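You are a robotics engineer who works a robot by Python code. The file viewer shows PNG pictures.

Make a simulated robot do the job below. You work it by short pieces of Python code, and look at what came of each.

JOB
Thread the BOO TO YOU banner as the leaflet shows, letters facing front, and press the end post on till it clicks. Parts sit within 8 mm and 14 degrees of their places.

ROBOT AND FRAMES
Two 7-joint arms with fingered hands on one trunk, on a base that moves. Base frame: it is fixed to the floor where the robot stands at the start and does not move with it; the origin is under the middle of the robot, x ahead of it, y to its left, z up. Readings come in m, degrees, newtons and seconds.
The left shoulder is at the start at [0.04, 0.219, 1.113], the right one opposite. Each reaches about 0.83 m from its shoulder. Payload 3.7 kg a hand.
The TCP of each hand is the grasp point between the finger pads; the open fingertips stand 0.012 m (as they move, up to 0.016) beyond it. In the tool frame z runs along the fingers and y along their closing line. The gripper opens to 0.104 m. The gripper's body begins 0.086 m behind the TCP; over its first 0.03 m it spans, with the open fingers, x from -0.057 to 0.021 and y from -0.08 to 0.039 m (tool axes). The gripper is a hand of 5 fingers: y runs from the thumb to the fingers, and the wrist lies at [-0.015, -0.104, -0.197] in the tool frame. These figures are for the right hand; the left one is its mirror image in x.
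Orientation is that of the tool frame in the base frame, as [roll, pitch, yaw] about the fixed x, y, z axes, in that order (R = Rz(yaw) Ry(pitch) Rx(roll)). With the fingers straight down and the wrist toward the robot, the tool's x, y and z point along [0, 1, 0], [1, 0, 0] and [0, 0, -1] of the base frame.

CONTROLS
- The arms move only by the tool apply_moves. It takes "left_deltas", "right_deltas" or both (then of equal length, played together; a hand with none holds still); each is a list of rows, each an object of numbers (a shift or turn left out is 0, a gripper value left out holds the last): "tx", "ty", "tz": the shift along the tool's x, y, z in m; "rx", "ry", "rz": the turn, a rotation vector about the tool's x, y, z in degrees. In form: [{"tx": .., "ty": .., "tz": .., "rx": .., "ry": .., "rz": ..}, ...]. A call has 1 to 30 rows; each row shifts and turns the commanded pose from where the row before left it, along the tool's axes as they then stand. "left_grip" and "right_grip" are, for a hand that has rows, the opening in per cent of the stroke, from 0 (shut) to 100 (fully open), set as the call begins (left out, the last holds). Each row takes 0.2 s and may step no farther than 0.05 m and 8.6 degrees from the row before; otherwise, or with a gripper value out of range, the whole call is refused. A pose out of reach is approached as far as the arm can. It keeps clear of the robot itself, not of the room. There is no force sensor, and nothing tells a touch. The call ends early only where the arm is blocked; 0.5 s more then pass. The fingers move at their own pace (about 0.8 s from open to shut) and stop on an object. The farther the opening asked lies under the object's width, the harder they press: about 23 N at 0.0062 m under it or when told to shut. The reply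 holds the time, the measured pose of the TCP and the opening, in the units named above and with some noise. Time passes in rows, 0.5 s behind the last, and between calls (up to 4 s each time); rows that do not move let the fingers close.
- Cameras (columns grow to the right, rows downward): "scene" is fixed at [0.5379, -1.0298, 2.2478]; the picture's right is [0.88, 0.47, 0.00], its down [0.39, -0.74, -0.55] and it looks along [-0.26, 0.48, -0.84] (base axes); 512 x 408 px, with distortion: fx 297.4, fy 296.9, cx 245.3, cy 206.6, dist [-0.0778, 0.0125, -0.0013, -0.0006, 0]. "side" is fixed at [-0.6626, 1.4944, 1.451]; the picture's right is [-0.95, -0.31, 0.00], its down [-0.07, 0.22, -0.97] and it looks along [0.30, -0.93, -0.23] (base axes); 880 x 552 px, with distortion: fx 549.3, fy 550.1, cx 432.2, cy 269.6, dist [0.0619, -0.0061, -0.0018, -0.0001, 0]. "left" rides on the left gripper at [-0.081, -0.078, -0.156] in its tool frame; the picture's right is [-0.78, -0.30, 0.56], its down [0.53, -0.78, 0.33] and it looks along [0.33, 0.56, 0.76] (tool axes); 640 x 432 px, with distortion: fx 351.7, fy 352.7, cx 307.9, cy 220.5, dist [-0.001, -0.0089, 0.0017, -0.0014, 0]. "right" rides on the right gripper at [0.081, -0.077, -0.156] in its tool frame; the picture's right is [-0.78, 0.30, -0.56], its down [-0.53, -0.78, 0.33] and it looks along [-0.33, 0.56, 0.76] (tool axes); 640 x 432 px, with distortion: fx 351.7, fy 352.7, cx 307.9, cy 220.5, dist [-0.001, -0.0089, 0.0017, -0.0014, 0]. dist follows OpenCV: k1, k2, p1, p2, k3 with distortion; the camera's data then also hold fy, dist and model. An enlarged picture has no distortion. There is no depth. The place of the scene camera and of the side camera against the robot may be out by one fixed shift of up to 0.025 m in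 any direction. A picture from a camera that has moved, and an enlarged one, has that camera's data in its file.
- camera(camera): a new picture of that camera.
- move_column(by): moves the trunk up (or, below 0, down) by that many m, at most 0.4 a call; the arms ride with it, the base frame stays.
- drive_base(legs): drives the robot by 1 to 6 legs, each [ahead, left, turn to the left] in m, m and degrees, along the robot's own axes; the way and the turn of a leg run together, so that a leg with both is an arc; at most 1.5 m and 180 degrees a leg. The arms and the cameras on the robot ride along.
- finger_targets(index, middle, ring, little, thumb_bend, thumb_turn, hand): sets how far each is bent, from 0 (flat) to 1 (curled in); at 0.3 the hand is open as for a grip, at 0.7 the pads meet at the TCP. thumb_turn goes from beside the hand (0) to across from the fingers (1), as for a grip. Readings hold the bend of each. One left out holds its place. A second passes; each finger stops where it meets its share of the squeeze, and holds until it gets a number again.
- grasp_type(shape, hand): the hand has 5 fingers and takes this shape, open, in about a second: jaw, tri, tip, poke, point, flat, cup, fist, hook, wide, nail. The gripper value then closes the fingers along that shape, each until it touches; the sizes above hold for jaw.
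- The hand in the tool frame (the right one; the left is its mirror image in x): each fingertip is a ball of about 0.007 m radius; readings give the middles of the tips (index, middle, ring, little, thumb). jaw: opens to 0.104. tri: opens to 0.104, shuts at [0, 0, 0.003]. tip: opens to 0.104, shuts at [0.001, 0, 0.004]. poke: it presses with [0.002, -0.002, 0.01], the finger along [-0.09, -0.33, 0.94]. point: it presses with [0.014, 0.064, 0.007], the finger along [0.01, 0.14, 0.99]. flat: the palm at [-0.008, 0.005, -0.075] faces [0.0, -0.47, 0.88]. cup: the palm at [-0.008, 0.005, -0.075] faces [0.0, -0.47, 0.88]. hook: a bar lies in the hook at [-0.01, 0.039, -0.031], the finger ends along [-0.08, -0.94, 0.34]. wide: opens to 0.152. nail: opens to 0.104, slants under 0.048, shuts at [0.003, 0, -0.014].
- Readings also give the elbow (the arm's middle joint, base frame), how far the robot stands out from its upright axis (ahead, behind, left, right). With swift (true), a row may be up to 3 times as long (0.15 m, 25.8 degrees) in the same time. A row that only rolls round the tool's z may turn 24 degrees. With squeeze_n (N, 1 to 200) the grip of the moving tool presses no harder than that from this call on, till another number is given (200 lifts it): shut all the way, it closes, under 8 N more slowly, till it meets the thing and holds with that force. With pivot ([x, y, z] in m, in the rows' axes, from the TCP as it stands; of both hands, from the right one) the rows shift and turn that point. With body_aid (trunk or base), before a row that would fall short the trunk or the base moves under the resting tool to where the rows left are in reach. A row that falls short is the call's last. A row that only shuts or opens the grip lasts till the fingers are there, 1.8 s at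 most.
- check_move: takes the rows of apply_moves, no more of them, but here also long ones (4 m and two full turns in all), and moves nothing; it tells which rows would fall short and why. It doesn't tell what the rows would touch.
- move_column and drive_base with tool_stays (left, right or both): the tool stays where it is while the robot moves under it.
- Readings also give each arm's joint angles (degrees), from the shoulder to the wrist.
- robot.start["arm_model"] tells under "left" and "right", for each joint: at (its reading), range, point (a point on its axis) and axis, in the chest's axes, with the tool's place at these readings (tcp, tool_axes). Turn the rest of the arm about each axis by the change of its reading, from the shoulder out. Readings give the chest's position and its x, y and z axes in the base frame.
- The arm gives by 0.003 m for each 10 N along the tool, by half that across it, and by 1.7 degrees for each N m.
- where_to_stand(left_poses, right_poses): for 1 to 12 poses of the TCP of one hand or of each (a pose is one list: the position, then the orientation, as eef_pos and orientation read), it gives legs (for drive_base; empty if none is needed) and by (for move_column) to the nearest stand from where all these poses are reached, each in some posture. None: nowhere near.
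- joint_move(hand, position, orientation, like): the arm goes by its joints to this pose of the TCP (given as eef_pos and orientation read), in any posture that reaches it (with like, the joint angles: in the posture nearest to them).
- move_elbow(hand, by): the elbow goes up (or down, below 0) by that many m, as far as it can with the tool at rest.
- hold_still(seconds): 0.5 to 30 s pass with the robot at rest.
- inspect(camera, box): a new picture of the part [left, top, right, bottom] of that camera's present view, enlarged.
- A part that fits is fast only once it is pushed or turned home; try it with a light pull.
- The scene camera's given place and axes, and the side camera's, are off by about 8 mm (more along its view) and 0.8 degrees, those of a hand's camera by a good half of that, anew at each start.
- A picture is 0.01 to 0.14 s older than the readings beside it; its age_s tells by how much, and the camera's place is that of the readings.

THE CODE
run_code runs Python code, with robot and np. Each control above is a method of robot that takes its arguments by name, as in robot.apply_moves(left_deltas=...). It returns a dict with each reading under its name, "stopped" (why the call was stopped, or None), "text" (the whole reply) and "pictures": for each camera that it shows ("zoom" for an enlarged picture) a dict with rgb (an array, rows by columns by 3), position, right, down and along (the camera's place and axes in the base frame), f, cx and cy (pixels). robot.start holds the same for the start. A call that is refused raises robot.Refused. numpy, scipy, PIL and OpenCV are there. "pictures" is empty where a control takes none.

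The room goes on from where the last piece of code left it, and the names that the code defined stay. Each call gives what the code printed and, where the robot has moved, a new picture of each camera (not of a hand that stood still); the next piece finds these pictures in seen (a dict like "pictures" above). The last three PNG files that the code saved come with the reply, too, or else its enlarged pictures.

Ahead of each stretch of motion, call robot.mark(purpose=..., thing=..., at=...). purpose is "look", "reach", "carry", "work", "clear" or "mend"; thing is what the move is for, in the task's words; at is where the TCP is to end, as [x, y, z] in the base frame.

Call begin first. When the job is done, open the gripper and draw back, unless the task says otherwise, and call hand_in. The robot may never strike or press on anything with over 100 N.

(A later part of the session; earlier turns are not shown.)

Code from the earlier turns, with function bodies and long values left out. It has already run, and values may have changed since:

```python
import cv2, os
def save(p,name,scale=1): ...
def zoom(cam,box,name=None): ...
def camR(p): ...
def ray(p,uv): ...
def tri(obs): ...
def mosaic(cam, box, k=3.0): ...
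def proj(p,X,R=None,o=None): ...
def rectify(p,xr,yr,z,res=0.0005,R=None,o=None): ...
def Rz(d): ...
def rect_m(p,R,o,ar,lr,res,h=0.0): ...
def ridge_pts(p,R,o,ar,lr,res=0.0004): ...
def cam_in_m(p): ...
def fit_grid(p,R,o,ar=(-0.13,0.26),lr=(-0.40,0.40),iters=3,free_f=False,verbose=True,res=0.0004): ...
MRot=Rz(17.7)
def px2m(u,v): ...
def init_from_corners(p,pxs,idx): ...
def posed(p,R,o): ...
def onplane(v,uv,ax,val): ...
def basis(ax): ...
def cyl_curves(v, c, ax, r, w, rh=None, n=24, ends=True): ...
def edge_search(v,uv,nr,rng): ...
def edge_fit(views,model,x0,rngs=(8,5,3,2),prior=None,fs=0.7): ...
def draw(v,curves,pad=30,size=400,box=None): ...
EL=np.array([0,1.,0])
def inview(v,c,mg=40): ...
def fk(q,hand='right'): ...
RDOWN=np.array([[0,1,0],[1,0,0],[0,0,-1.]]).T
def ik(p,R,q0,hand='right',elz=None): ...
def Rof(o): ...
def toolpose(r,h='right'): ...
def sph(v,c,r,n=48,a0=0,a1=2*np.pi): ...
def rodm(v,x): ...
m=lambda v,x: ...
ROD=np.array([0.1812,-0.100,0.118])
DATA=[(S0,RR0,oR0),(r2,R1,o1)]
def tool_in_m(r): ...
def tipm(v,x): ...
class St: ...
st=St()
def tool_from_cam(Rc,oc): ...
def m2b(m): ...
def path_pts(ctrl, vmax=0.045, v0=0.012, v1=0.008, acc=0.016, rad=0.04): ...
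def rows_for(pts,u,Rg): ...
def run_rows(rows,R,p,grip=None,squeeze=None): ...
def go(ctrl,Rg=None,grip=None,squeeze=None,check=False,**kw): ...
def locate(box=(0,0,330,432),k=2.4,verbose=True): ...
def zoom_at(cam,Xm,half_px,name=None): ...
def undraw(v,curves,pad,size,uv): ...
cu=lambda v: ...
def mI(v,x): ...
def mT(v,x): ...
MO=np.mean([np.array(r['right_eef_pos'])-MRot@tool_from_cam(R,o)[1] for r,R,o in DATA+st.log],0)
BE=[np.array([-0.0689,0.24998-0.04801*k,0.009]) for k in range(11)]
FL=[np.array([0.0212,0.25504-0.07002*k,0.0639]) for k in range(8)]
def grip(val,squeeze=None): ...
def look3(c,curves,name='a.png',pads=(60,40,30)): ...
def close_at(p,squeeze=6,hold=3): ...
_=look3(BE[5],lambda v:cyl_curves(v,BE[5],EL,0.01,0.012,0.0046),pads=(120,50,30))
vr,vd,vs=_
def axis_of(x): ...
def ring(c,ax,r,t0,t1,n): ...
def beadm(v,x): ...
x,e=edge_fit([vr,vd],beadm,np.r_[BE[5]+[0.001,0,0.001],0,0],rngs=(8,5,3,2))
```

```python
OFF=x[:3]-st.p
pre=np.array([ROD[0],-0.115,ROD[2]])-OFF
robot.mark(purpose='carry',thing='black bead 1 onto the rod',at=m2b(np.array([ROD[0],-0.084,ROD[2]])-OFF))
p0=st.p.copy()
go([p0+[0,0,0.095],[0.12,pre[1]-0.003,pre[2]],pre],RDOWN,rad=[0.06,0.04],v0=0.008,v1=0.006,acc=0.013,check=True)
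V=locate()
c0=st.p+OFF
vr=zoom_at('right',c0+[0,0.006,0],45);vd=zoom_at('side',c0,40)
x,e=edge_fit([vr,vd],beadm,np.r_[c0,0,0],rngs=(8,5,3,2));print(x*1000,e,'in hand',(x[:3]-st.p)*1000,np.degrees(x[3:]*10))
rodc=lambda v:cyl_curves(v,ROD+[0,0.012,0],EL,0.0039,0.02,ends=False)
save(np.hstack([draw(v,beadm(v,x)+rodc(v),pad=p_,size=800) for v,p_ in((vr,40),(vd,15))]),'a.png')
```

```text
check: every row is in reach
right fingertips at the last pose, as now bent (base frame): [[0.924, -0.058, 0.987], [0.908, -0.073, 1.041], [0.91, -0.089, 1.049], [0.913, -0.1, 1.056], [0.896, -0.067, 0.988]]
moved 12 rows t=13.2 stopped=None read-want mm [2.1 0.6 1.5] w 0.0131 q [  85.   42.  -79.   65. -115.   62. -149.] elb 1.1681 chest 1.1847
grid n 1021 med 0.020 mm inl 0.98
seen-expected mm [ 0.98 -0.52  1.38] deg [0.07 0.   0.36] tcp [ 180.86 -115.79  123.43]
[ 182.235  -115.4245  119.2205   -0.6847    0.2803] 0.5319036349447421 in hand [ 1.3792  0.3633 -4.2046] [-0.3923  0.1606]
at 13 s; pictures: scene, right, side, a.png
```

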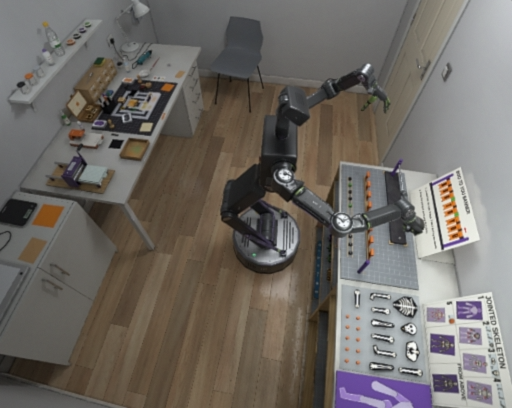

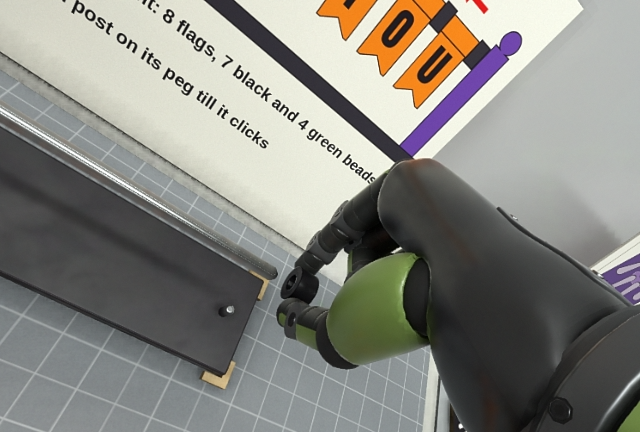

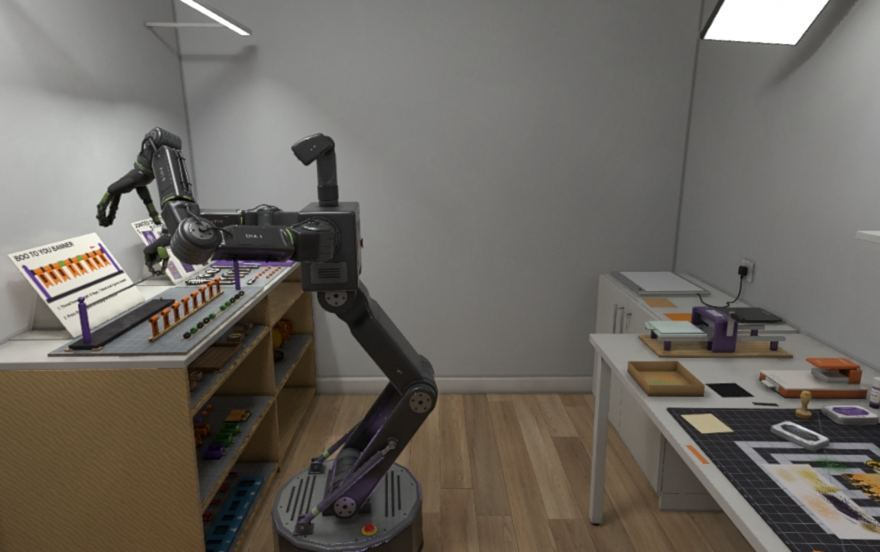

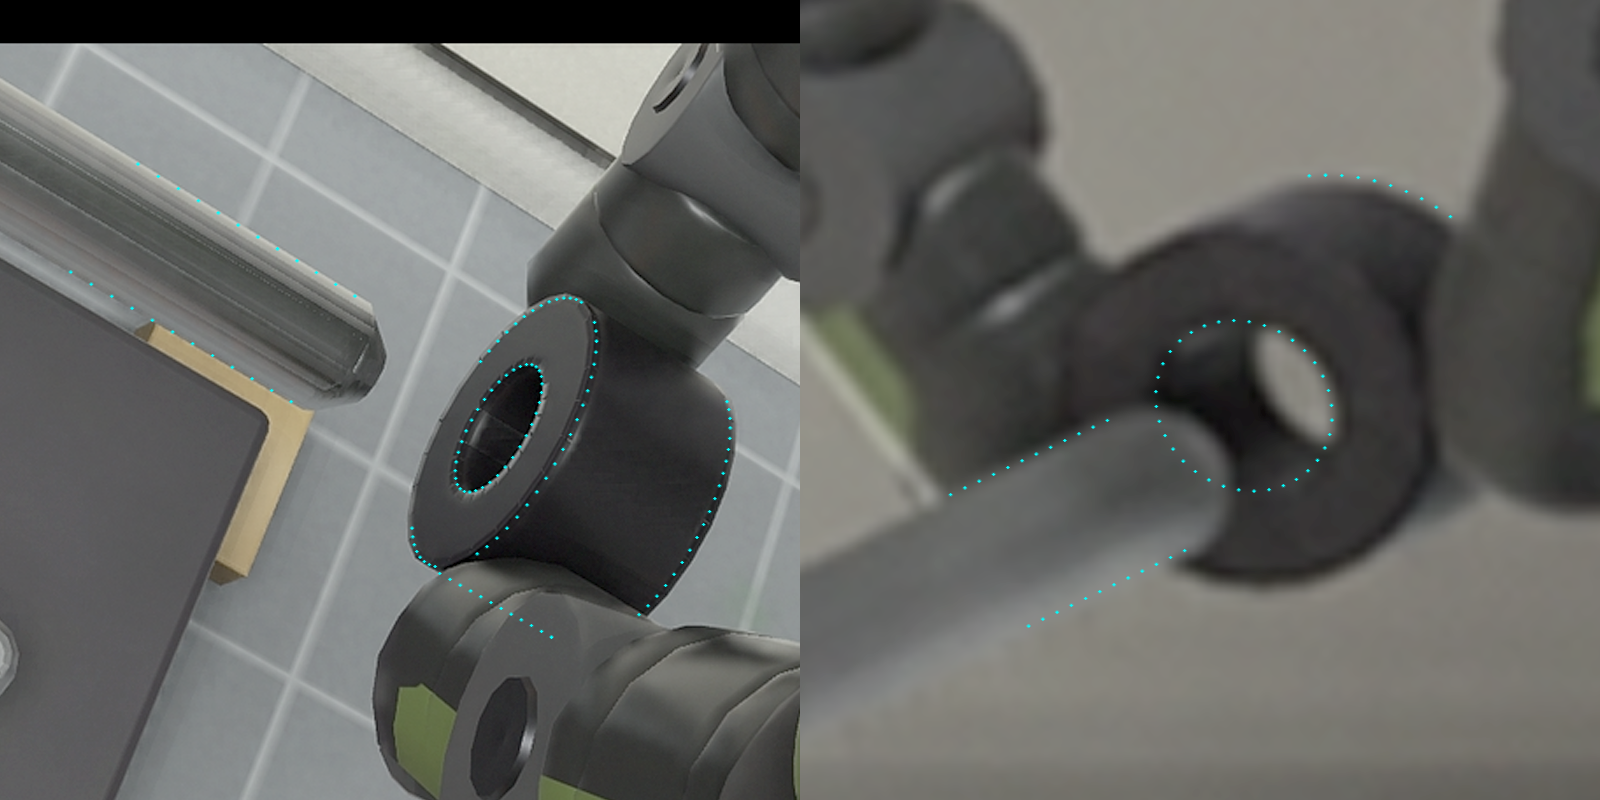

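```python
def beadm(v,x):
    c=x[:3];ax=axis_of(x);f=c+ax*0.006;b=c-ax*0.0055
    if v['cam']=='right':
        return [ring(f,ax,0.00475,0,350,36),ring(f-ax*0.0002,ax,0.00995,-80,20,20),ring(f-ax*0.0002,ax,0.00995,195,250,12),ring(b,ax,0.00995,45,150,24)]
    b2=c-ax*0.006
    return [ring(f,ax,0.0046,115,195,10),ring(b2,ax,0.0046,-65,15,10),ring(b,ax,0.0099,85,130,10),ring(f,ax,0.0098,225,275,10),cyl_curves(v,c,ax,0.0099,0.011,ends=False,n=16)[1]]
def fitpart(model,c0,ax0=(0,0),name='a.png',half=45,side=True,rngs=(10,6,3,2)):
    vr=zoom_at('right',c0+[0,0.004,0],half);vs=[vr]
    if side: vs.append(zoom_at('side',c0,40))
    x,e=edge_fit(vs,model,np.r_[c0,ax0],rngs=rngs,prior=lambda x:np.r_[(x[:3]-c0)/0.003,(x[3:]-ax0)/0.005])
    print('part',np.round(x[:3]*1000,2),'res %.2f'%e,'in hand',np.round((x[:3]-st.p)*1000,2),'tilt',np.round(np.degrees(x[3:]*10),2),'off rod a,h',np.round((x[:3]-ROD)[[0,2]]*1000,2))
    near=abs(c0[0]-ROD[0])<0.02
    save(np.hstack([draw(v,model(v,x)+(rodc(v) if near else []),pad=p_,size=600) for v,p_ in zip(vs,(40,15))]),name)
    st.views=vs;return x
x=fitpart(beadm,x[:3],name='a.png')
```

```text
part [ 182.36 -115.62  118.87] res 0.39 in hand [ 1.51  0.17 -4.55] tilt [ 0.05 -0.11] off rod a,h [1.16 0.87]
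at 13 s; pictures: a.png
```

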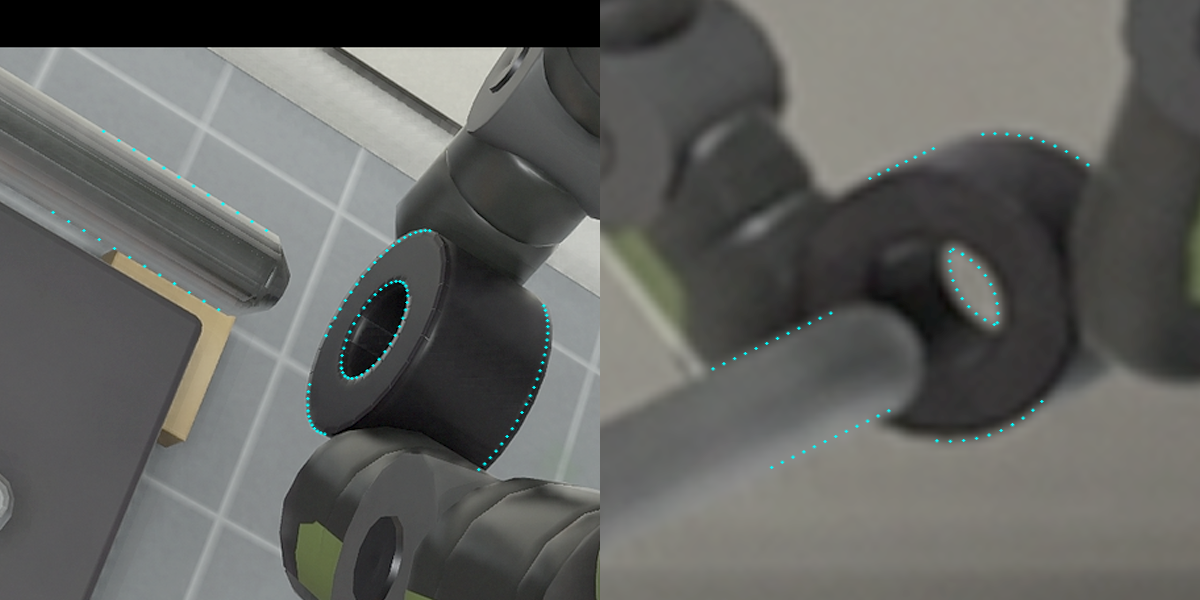

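```python
OFF=x[:3]-st.p
go([np.array([ROD[0],-0.106,ROD[2]])-OFF],None,v0=0.006,v1=0.004)
V=locate();x=fitpart(beadm,st.p+OFF)
```

```text
moved 2 rows t=14.0 stopped=None read-want mm [ 0.4  1.4 -0.9] w 0.0131 q [  85.   41.  -79.   66. -116.   63. -147.] elb 1.1671 chest 1.1847
grid n 983 med 0.017 mm inl 0.92
seen-expected mm [-0.08  0.66 -0.17] deg [-0.04 -0.02 -0.  ] tcp [ 179.61 -105.5   122.38]
part [ 180.65 -105.47  117.76] res 0.36 in hand [ 1.03  0.04 -4.62] tilt [-2.45  3.11] off rod a,h [-0.55 -0.24]
at 14 s; pictures: scene, right, side, a.png
```

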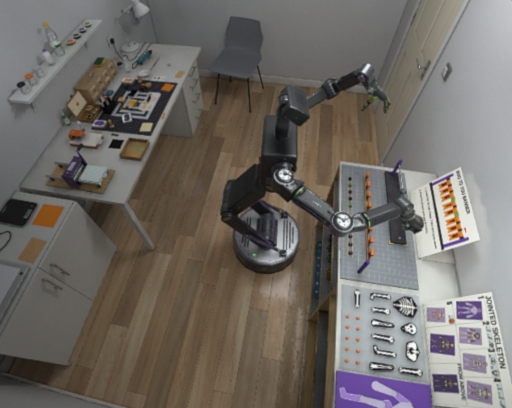

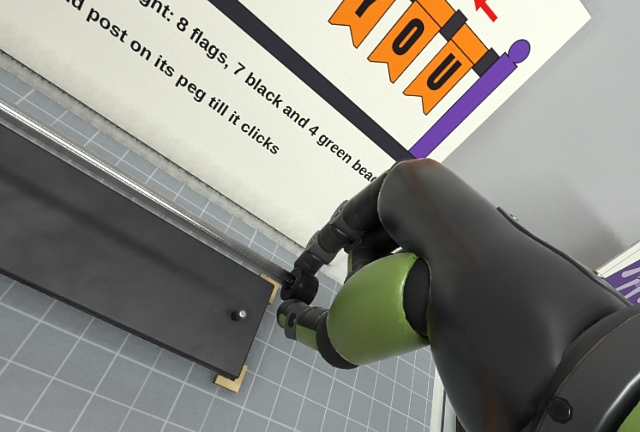

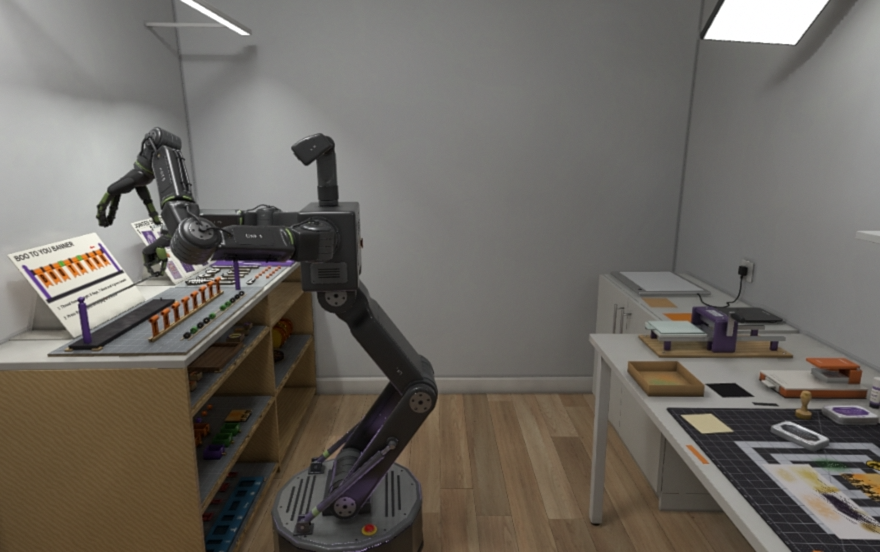

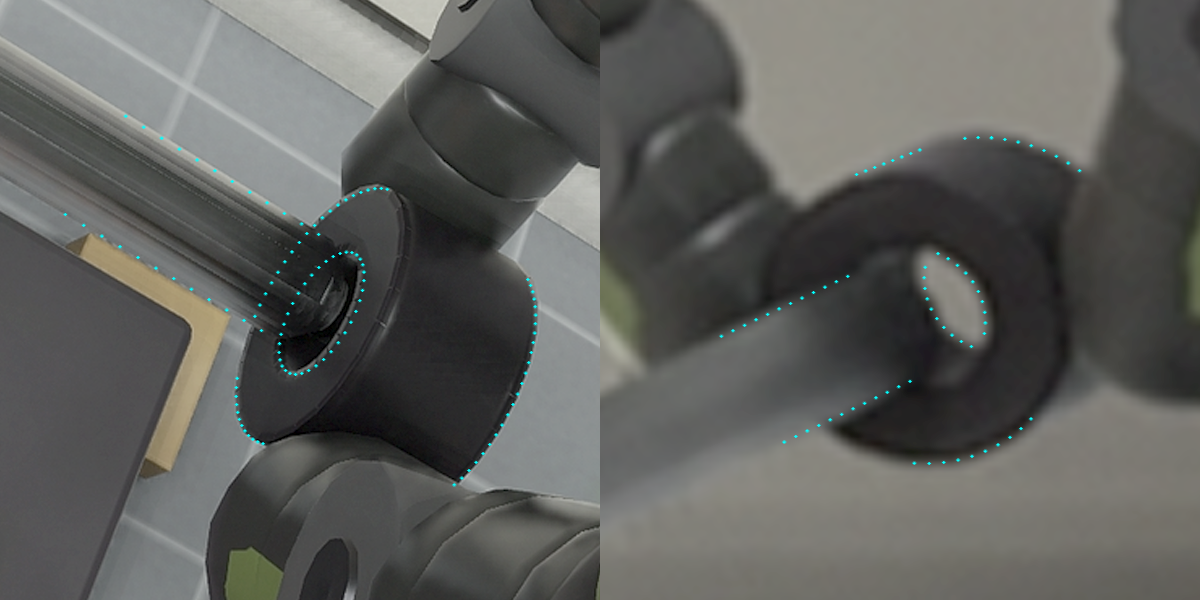

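```python
def common(v,c=(297,283),k=16,size=800):
    b=robot.start['pictures']['right'];s=b['f']*k/v['f']
    M=np.array([[s,0,size/2+(b['cx']-c[0])*k-s*v['cx']],[0,s,size/2+(b['cy']-c[1])*k-s*v['cy']]])
    return (255*(cv2.warpAffine(v['rgb'],M,(size,size),flags=cv2.INTER_CUBIC)/255.)**0.55).astype(np.uint8)
A=common(vr);B=common(st.views[0])
C=np.stack([A[...,1],B[...,1],B[...,1]],-1)
save(np.hstack([B,C]),'a.png')
```

```text
at 14 s; pictures: a.png
```

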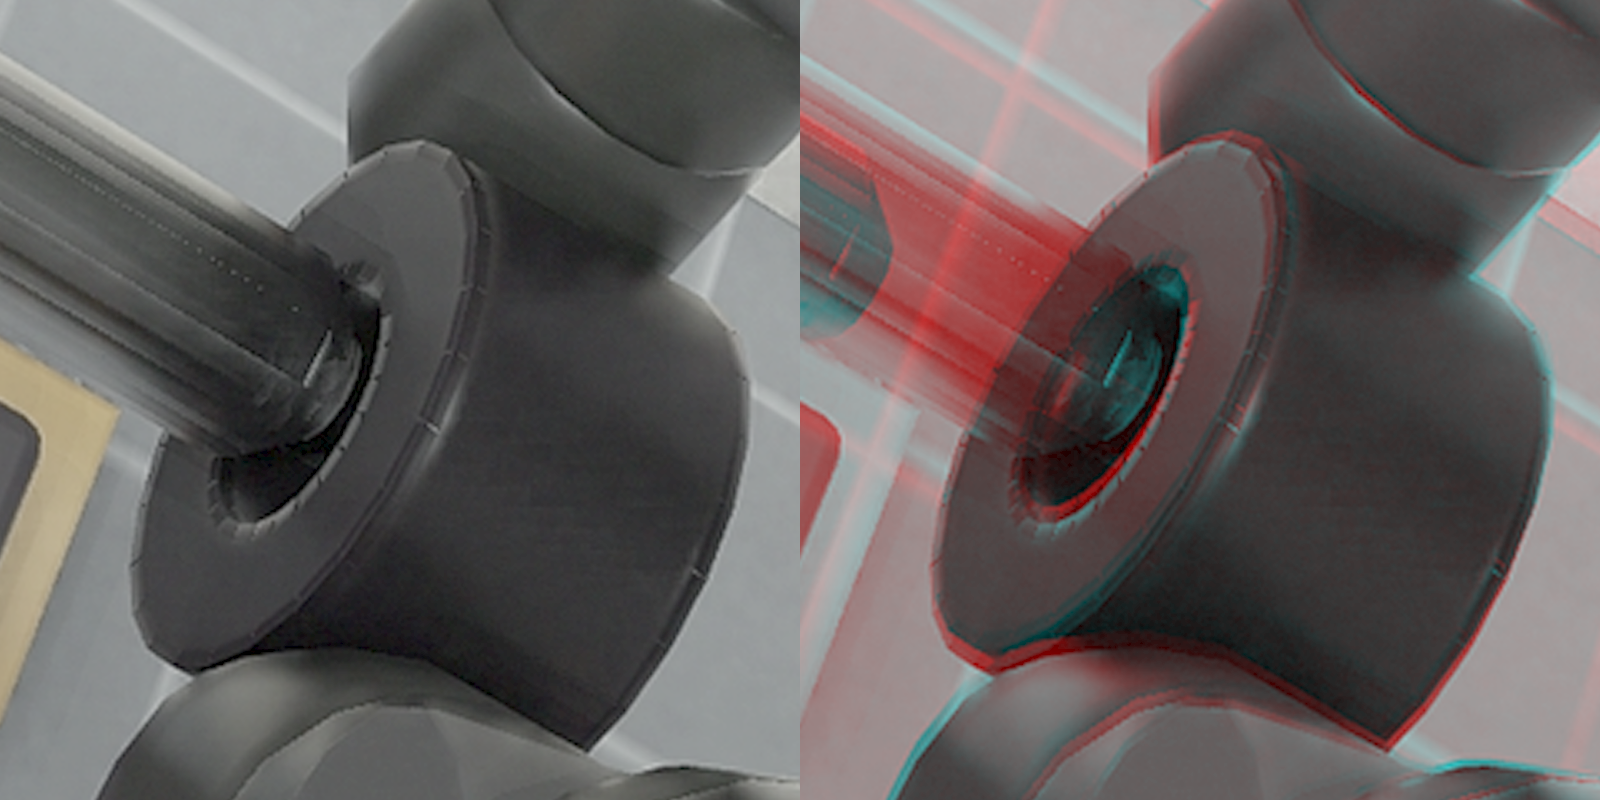

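```python
vprev=st.views[0]
robot.mark(purpose='work',thing='thread black bead 1',at=m2b(np.array([ROD[0],-0.084,ROD[2]])-OFF))
p=st.p+[0.0006,0,0.0002]
pts=[p+[0,0.0005,0],p+[0,0.0025,0],p+[0,0.005,0]]
run_rows(*rows_for(pts,[1/3,2/3,1],None))
V=locate();x=fitpart(beadm,st.p+OFF,name='b.png')
A=common(vprev);B=common(st.views[0]);save(np.hstack([B,np.stack([A[...,1],B[...,1],B[...,1]],-1)]),'a.png')
```

```text
moved 3 rows t=15.6 stopped=None read-want mm [-1.7  0.8  0.7] w 0.0148 q [  85.   40.  -80.   66. -116.   63. -147.] elb 1.1677 chest 1.1847
grid n 970 med 0.016 mm inl 0.92
seen-expected mm [-0.68 -0.34 -0.05] deg [-0.02 -0.01 -0.01] tcp [ 179.53 -100.84  122.53]
part [ 180.62 -100.43  118.24] res 0.36 in hand [ 1.09  0.41 -4.29] tilt [-1.01  2.42] off rod a,h [-0.58  0.24]
at 16 s; pictures: scene, right, side, b.png, a.png
```

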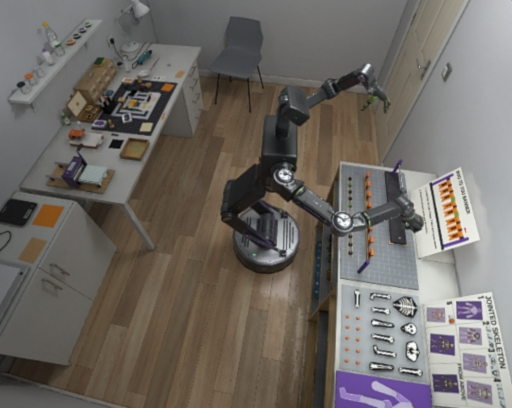

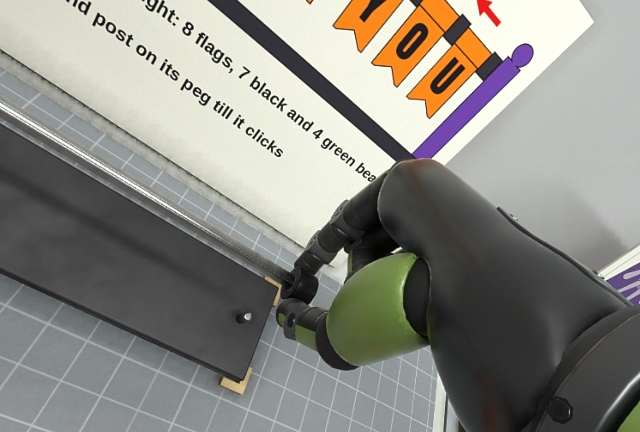

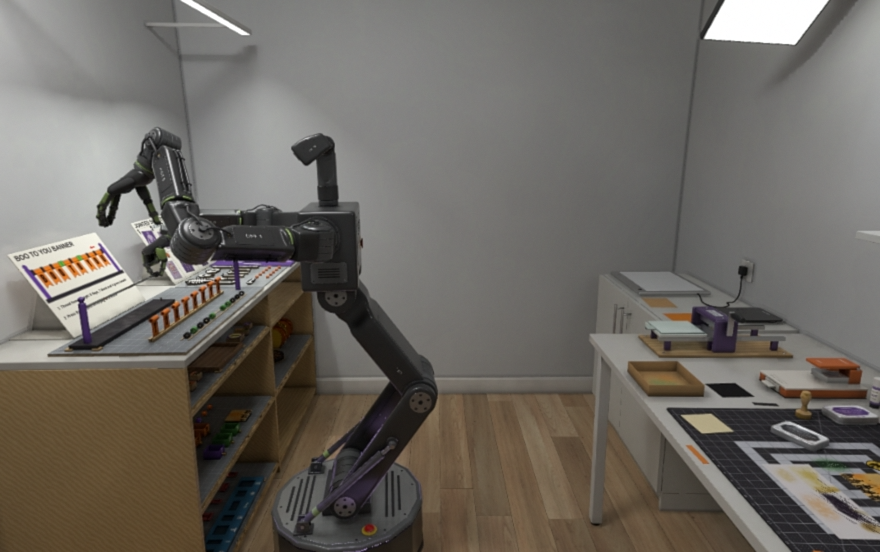

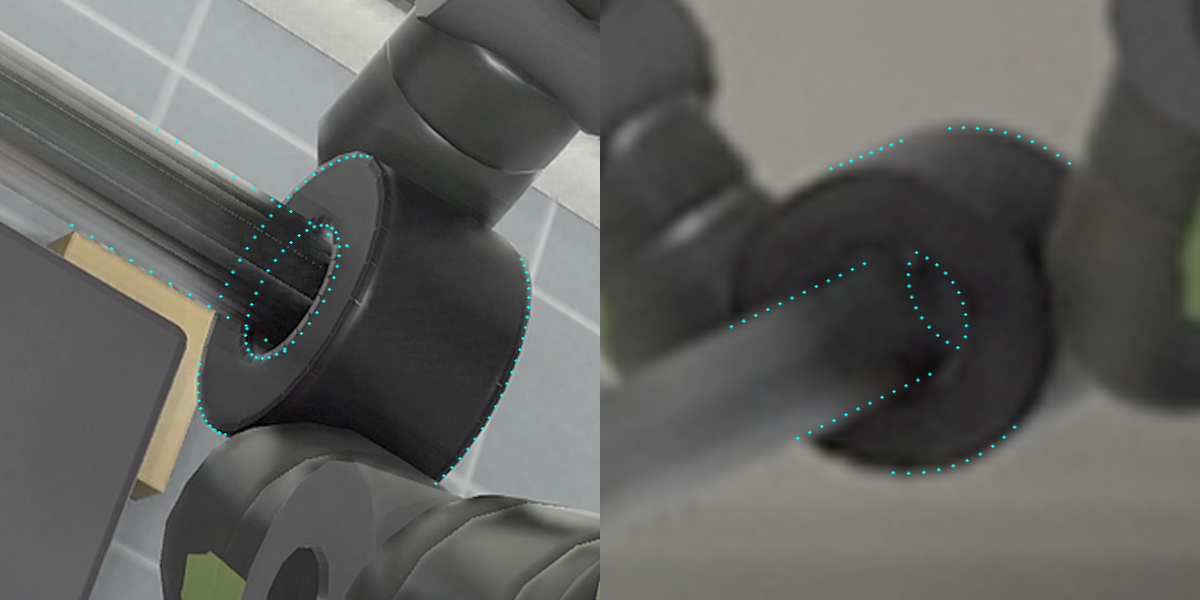

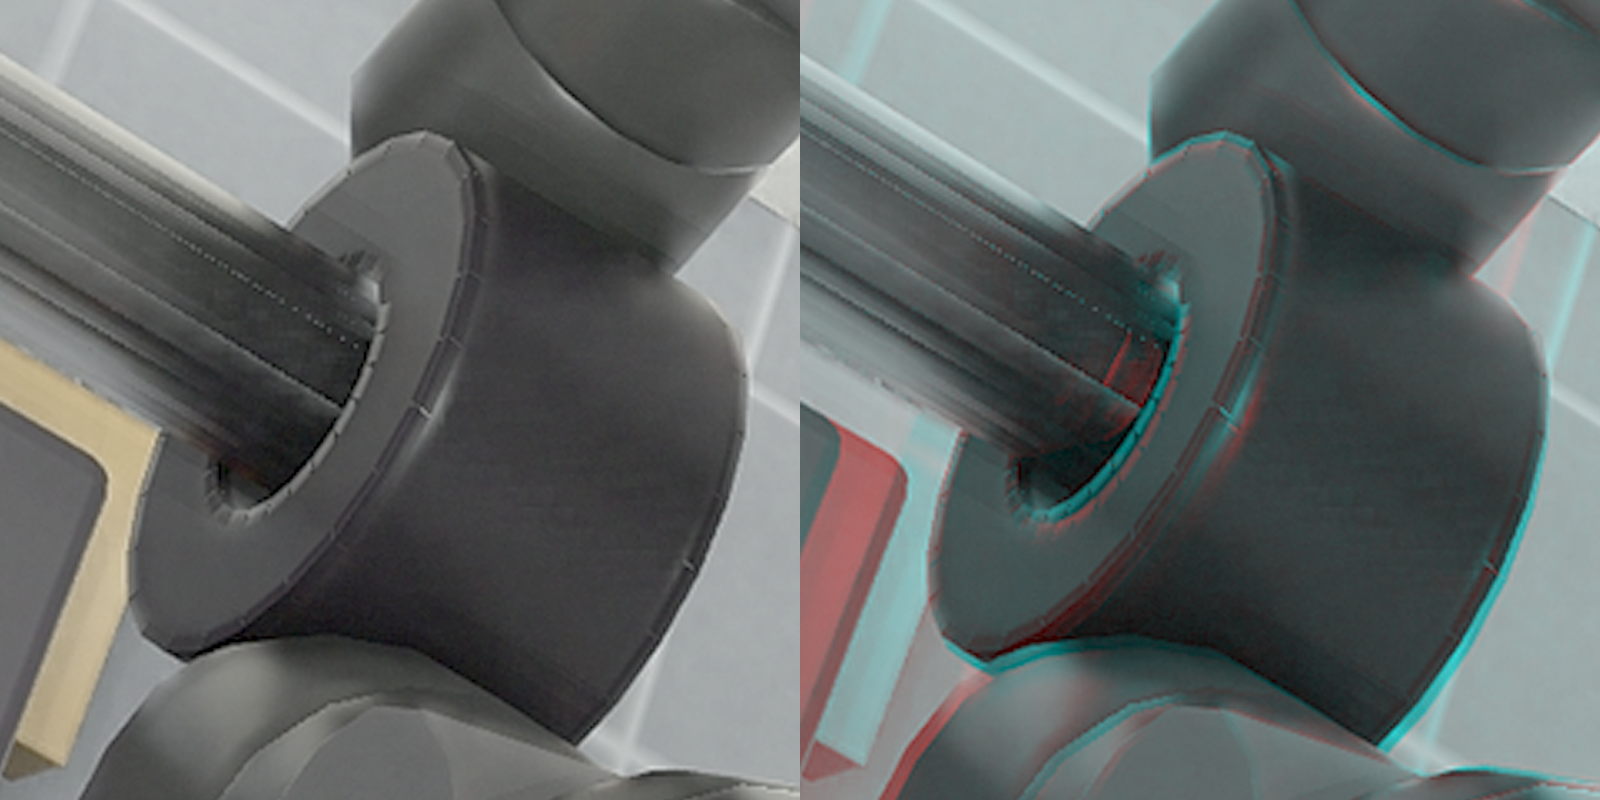

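```python
p=st.p+[0.0005,0,0];p[1]=-0.084-OFF[1]
go([p],None,v0=0.004,v1=0.004,acc=0.003)
V=locate();x=fitpart(beadm,st.p+OFF,name='b.png')
```

```text
moved 4 rows t=16.6 stopped=None read-want mm [-2.2  2.3 -1.3] w 0.0151 q [  85.   39.  -80.   66. -117.   64. -144.] elb 1.1663 chest 1.1847
grid n 912 med 0.016 mm inl 0.93
seen-expected mm [-0.92  0.22 -0.78] deg [-0.05 -0.02 -0.03] tcp [179.11 -83.94 121.75]
part [180.59 -83.66 117.7 ] res 0.41 in hand [ 1.48  0.28 -4.05] tilt [-0.73  2.66] off rod a,h [-0.61 -0.3 ]
at 17 s; pictures: scene, right, side, b.png
```

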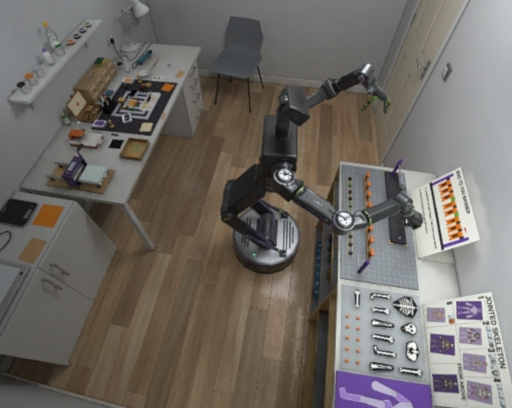

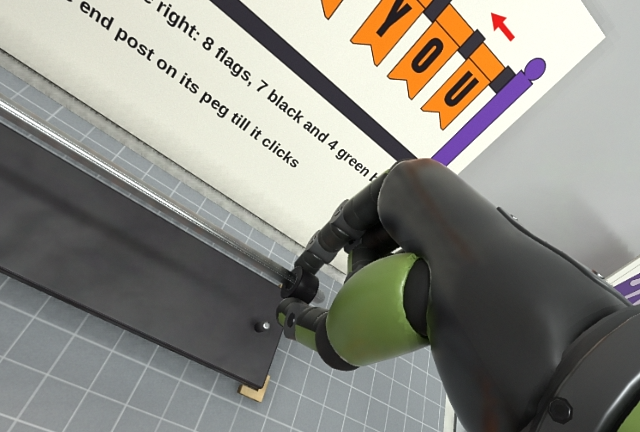

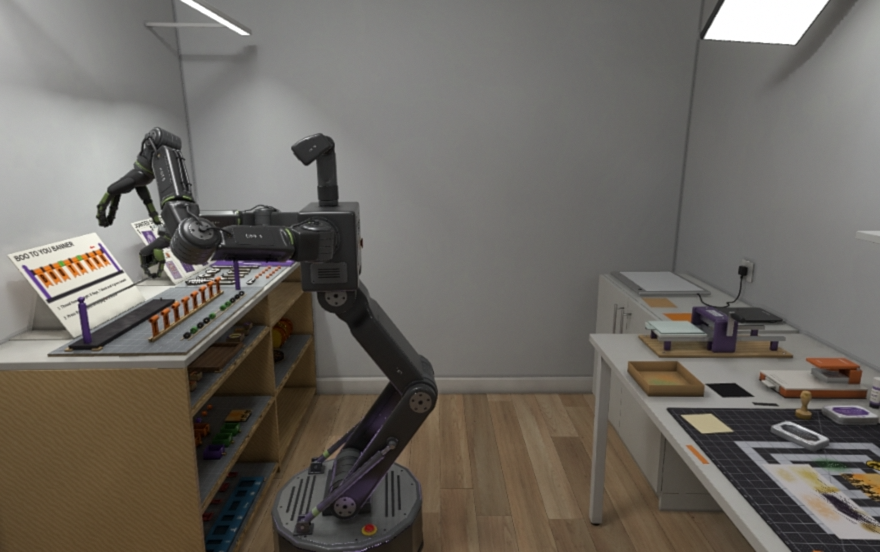

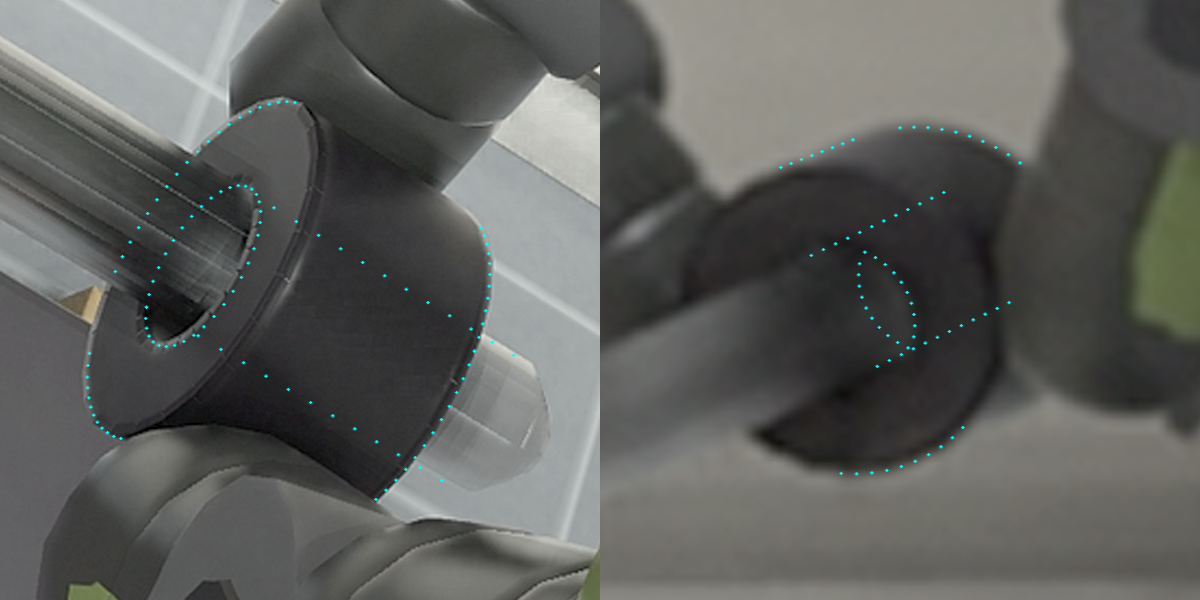

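```python
GOFF=np.array([0.0013,0.0002,-0.0045])   # pinch centre from the TCP
def leave_and_reach(target,thing,over):
    robot.mark(purpose='reach',thing=thing,at=m2b(target))
    p0=st.p.copy();top=0.158
    ctrl=[np.r_[p0[:2],top],np.r_[target[:2],over],target]
    pts,u=path_pts([p0]+ctrl,rad=[0.014,0.05],v0=0.012,v1=0.005,acc=0.013)
    rows,R,p=rows_for(pts,u,RDOWN)
    return run_rows([dict(tx=0.0)]*2+rows,R,p,32)
leave_and_reach(FL[5]-GOFF+[0,0,0.0005],'flag B',0.135)
V=locate()
def flagm(v,x):
    c=x[:3];ax=axis_of(x);f=c+ax*0.017;b=c-ax*0.0168
    s=cyl_curves(v,c,ax,0.00745,0.034,ends=False,n=48)
    if v['cam']=='right':
        return [ring(f,ax,0.0047,0,350,30),ring(f,ax,0.0074,-120,10,20),ring(b,ax,0.0074,40,120,14),s[0][14:],s[1][14:],s[1][:6]]
    return [ring(f,ax,0.0046,0,350,24),s[1],ring(f,ax,0.0074,-60,60,10)]
x=fitpart(flagm,FL[5].copy(),half=60)
```

```text
moved 11 rows t=20.1 stopped=None read-want mm [0.6 0.7 1.1] w 0.0339 q [  79.   63.  -85.  111. -128.   67. -119.] elb 1.1538 chest 1.1811
grid n 1768 med 0.017 mm inl 1.00
seen-expected mm [ 0.11 -0.51  0.54] deg [ 0.06 -0.   -0.16] tcp [ 20.01 -95.77  69.44]
part [ 21.12 -95.11  64.09] res 0.29 in hand [ 1.11  0.65 -5.35] tilt [ 0.23 -0.45] off rod a,h [-160.08  -53.91]
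at 20 s; pictures: scene, right, side, a.png
```

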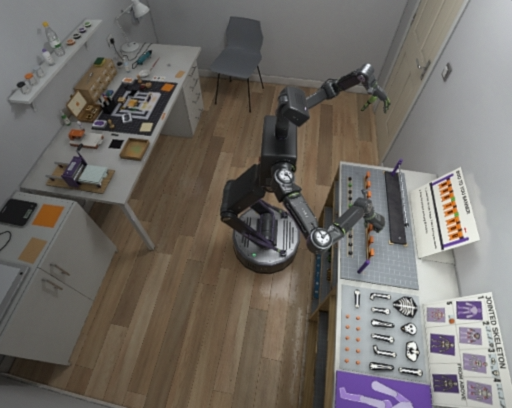

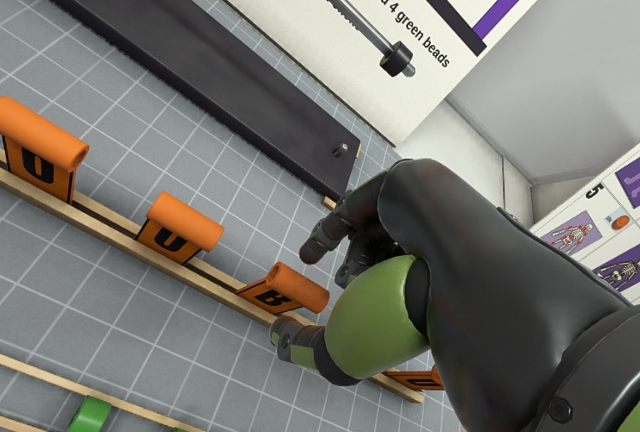

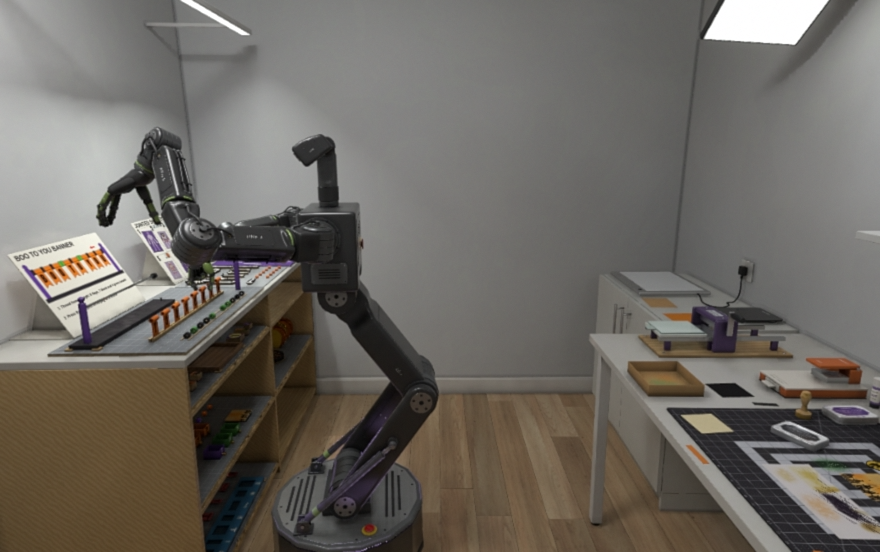

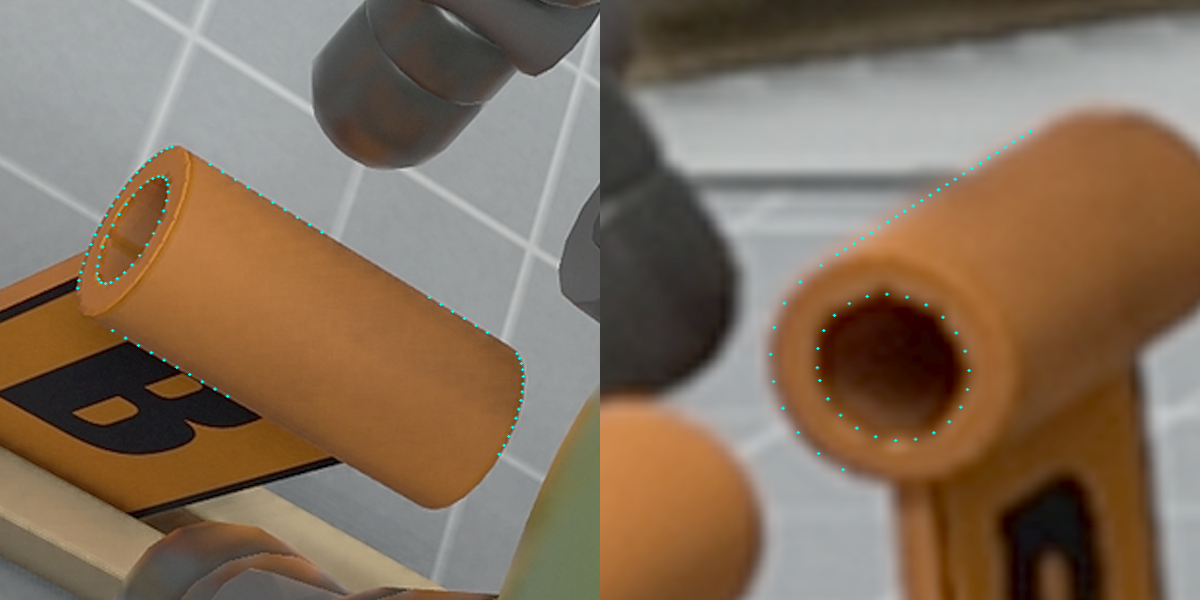

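```python
close_at(FL[5]-[0.0013,0.0002,-0.0042])
V=locate();x=fitpart(flagm,FL[5].copy(),half=60)
```

```text
moved 4 rows t=21.4 stopped=None read-want mm [ 0.2  0.9 -0.8] w 0.0134 q [  79.   63.  -85.  111. -128.   66. -119.] elb 1.1538 chest 1.1811
tips [0.0007, 0.0126, 0.0043] [-0.0001, -0.0139, 0.003]
grid n 1802 med 0.018 mm inl 1.00
seen-expected mm [ 0.    0.09 -0.53] deg [0.03 0.02 0.16] tcp [ 19.9  -95.17  67.57]
part [ 20.1  -95.15  64.25] res 0.30 in hand [ 0.2   0.02 -3.32] tilt [-0.1  -0.32] off rod a,h [-161.1   -53.75]
at 21 s; pictures: scene, right, side, a.png
```

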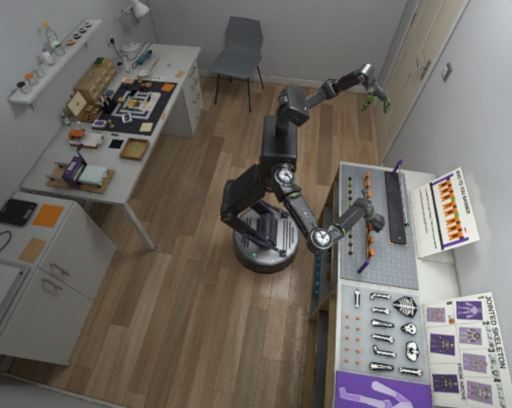

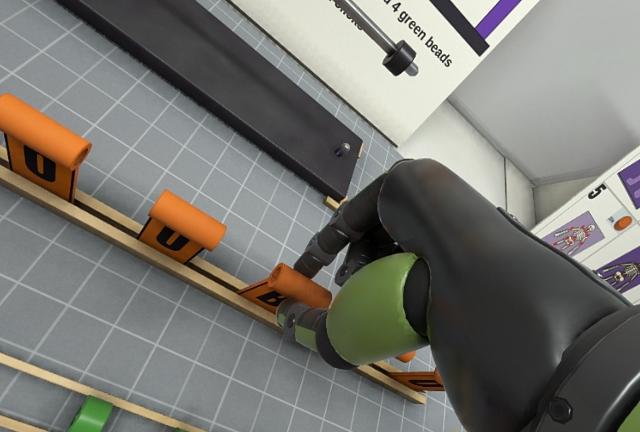

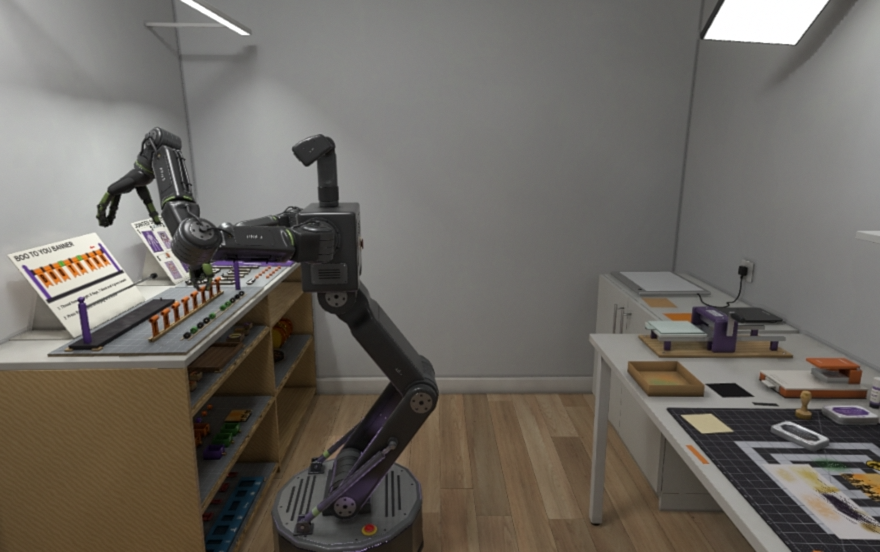

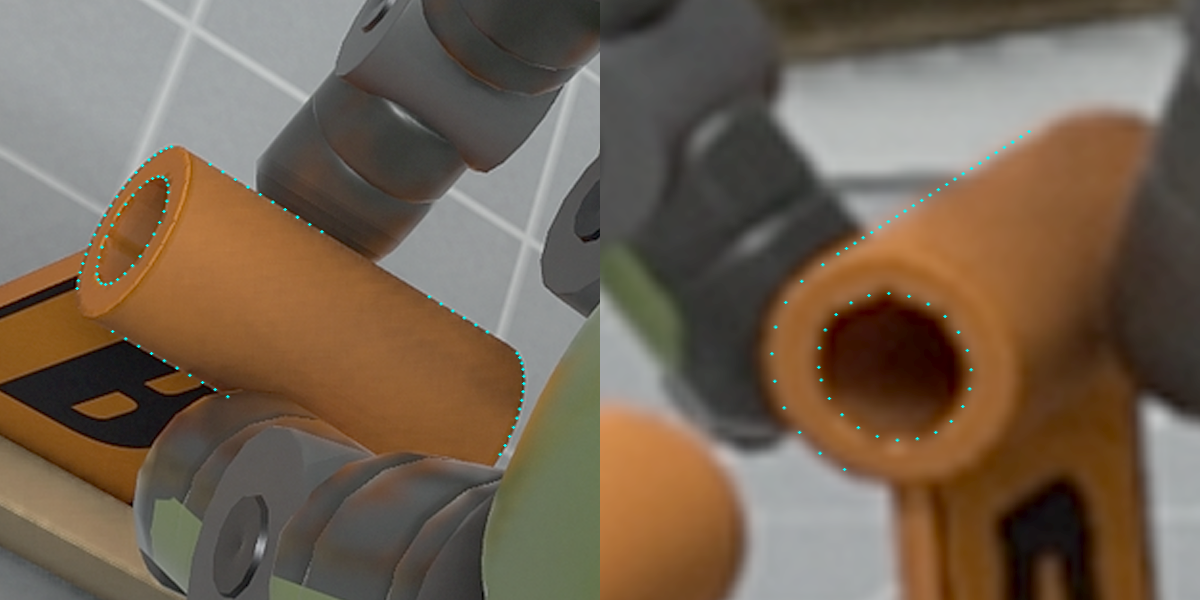

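```python
BIAS=np.zeros(3)
def carry(x,half_w,thing,lift_rad):
    global OFF
    OFF=x[:3]-st.p
    pre=np.array([ROD[0],ROD[1]-0.006-half_w,ROD[2]])-OFF-BIAS
    robot.mark(purpose='carry',thing=thing,at=m2b(pre))
    p0=st.p.copy();h=pre[2];la=pre[1]-0.026
    ctrl=[np.r_[p0[:2],h]];rad=[lift_rad]
    if p0[1]>-0.06:
        ctrl+=[[0.085,p0[1]+0.2*(la-p0[1]),h],[0.125,la+0.005,h]];rad+=[0.05,0.04]
    ctrl+=[[pre[0],la,h],pre];rad+=[0.017]
    pts,u=path_pts([p0]+ctrl,rad=rad,v0=0.008,v1=0.005,acc=0.008,vmax=0.042)
    rows,R,p=rows_for(pts,u,RDOWN)
    run_rows(rows,R,p)
    assert not st.r['stopped']
    return locate()
carry(x,0.017,'flag B to the rod',0.028)
x=fitpart(flagm,st.p+OFF,half=60)
```

```text
moved 11 rows t=24.1 stopped=None read-want mm [-0.6  0.8  1.9] w 0.0102 q [  86.   42.  -80.   65. -114.   62. -149.] elb 1.1686 chest 1.1814
grid n 929 med 0.018 mm inl 0.98
seen-expected mm [-1.29  0.05  1.19] deg [ 0.05  0.05 -0.  ] tcp [ 179.71 -122.96  122.51]
part [ 180.16 -123.06  118.9 ] res 0.28 in hand [ 0.46 -0.09 -3.61] tilt [-0.7  -0.45] off rod a,h [-1.04  0.9 ]
at 24 s; pictures: scene, right, side, a.png
```

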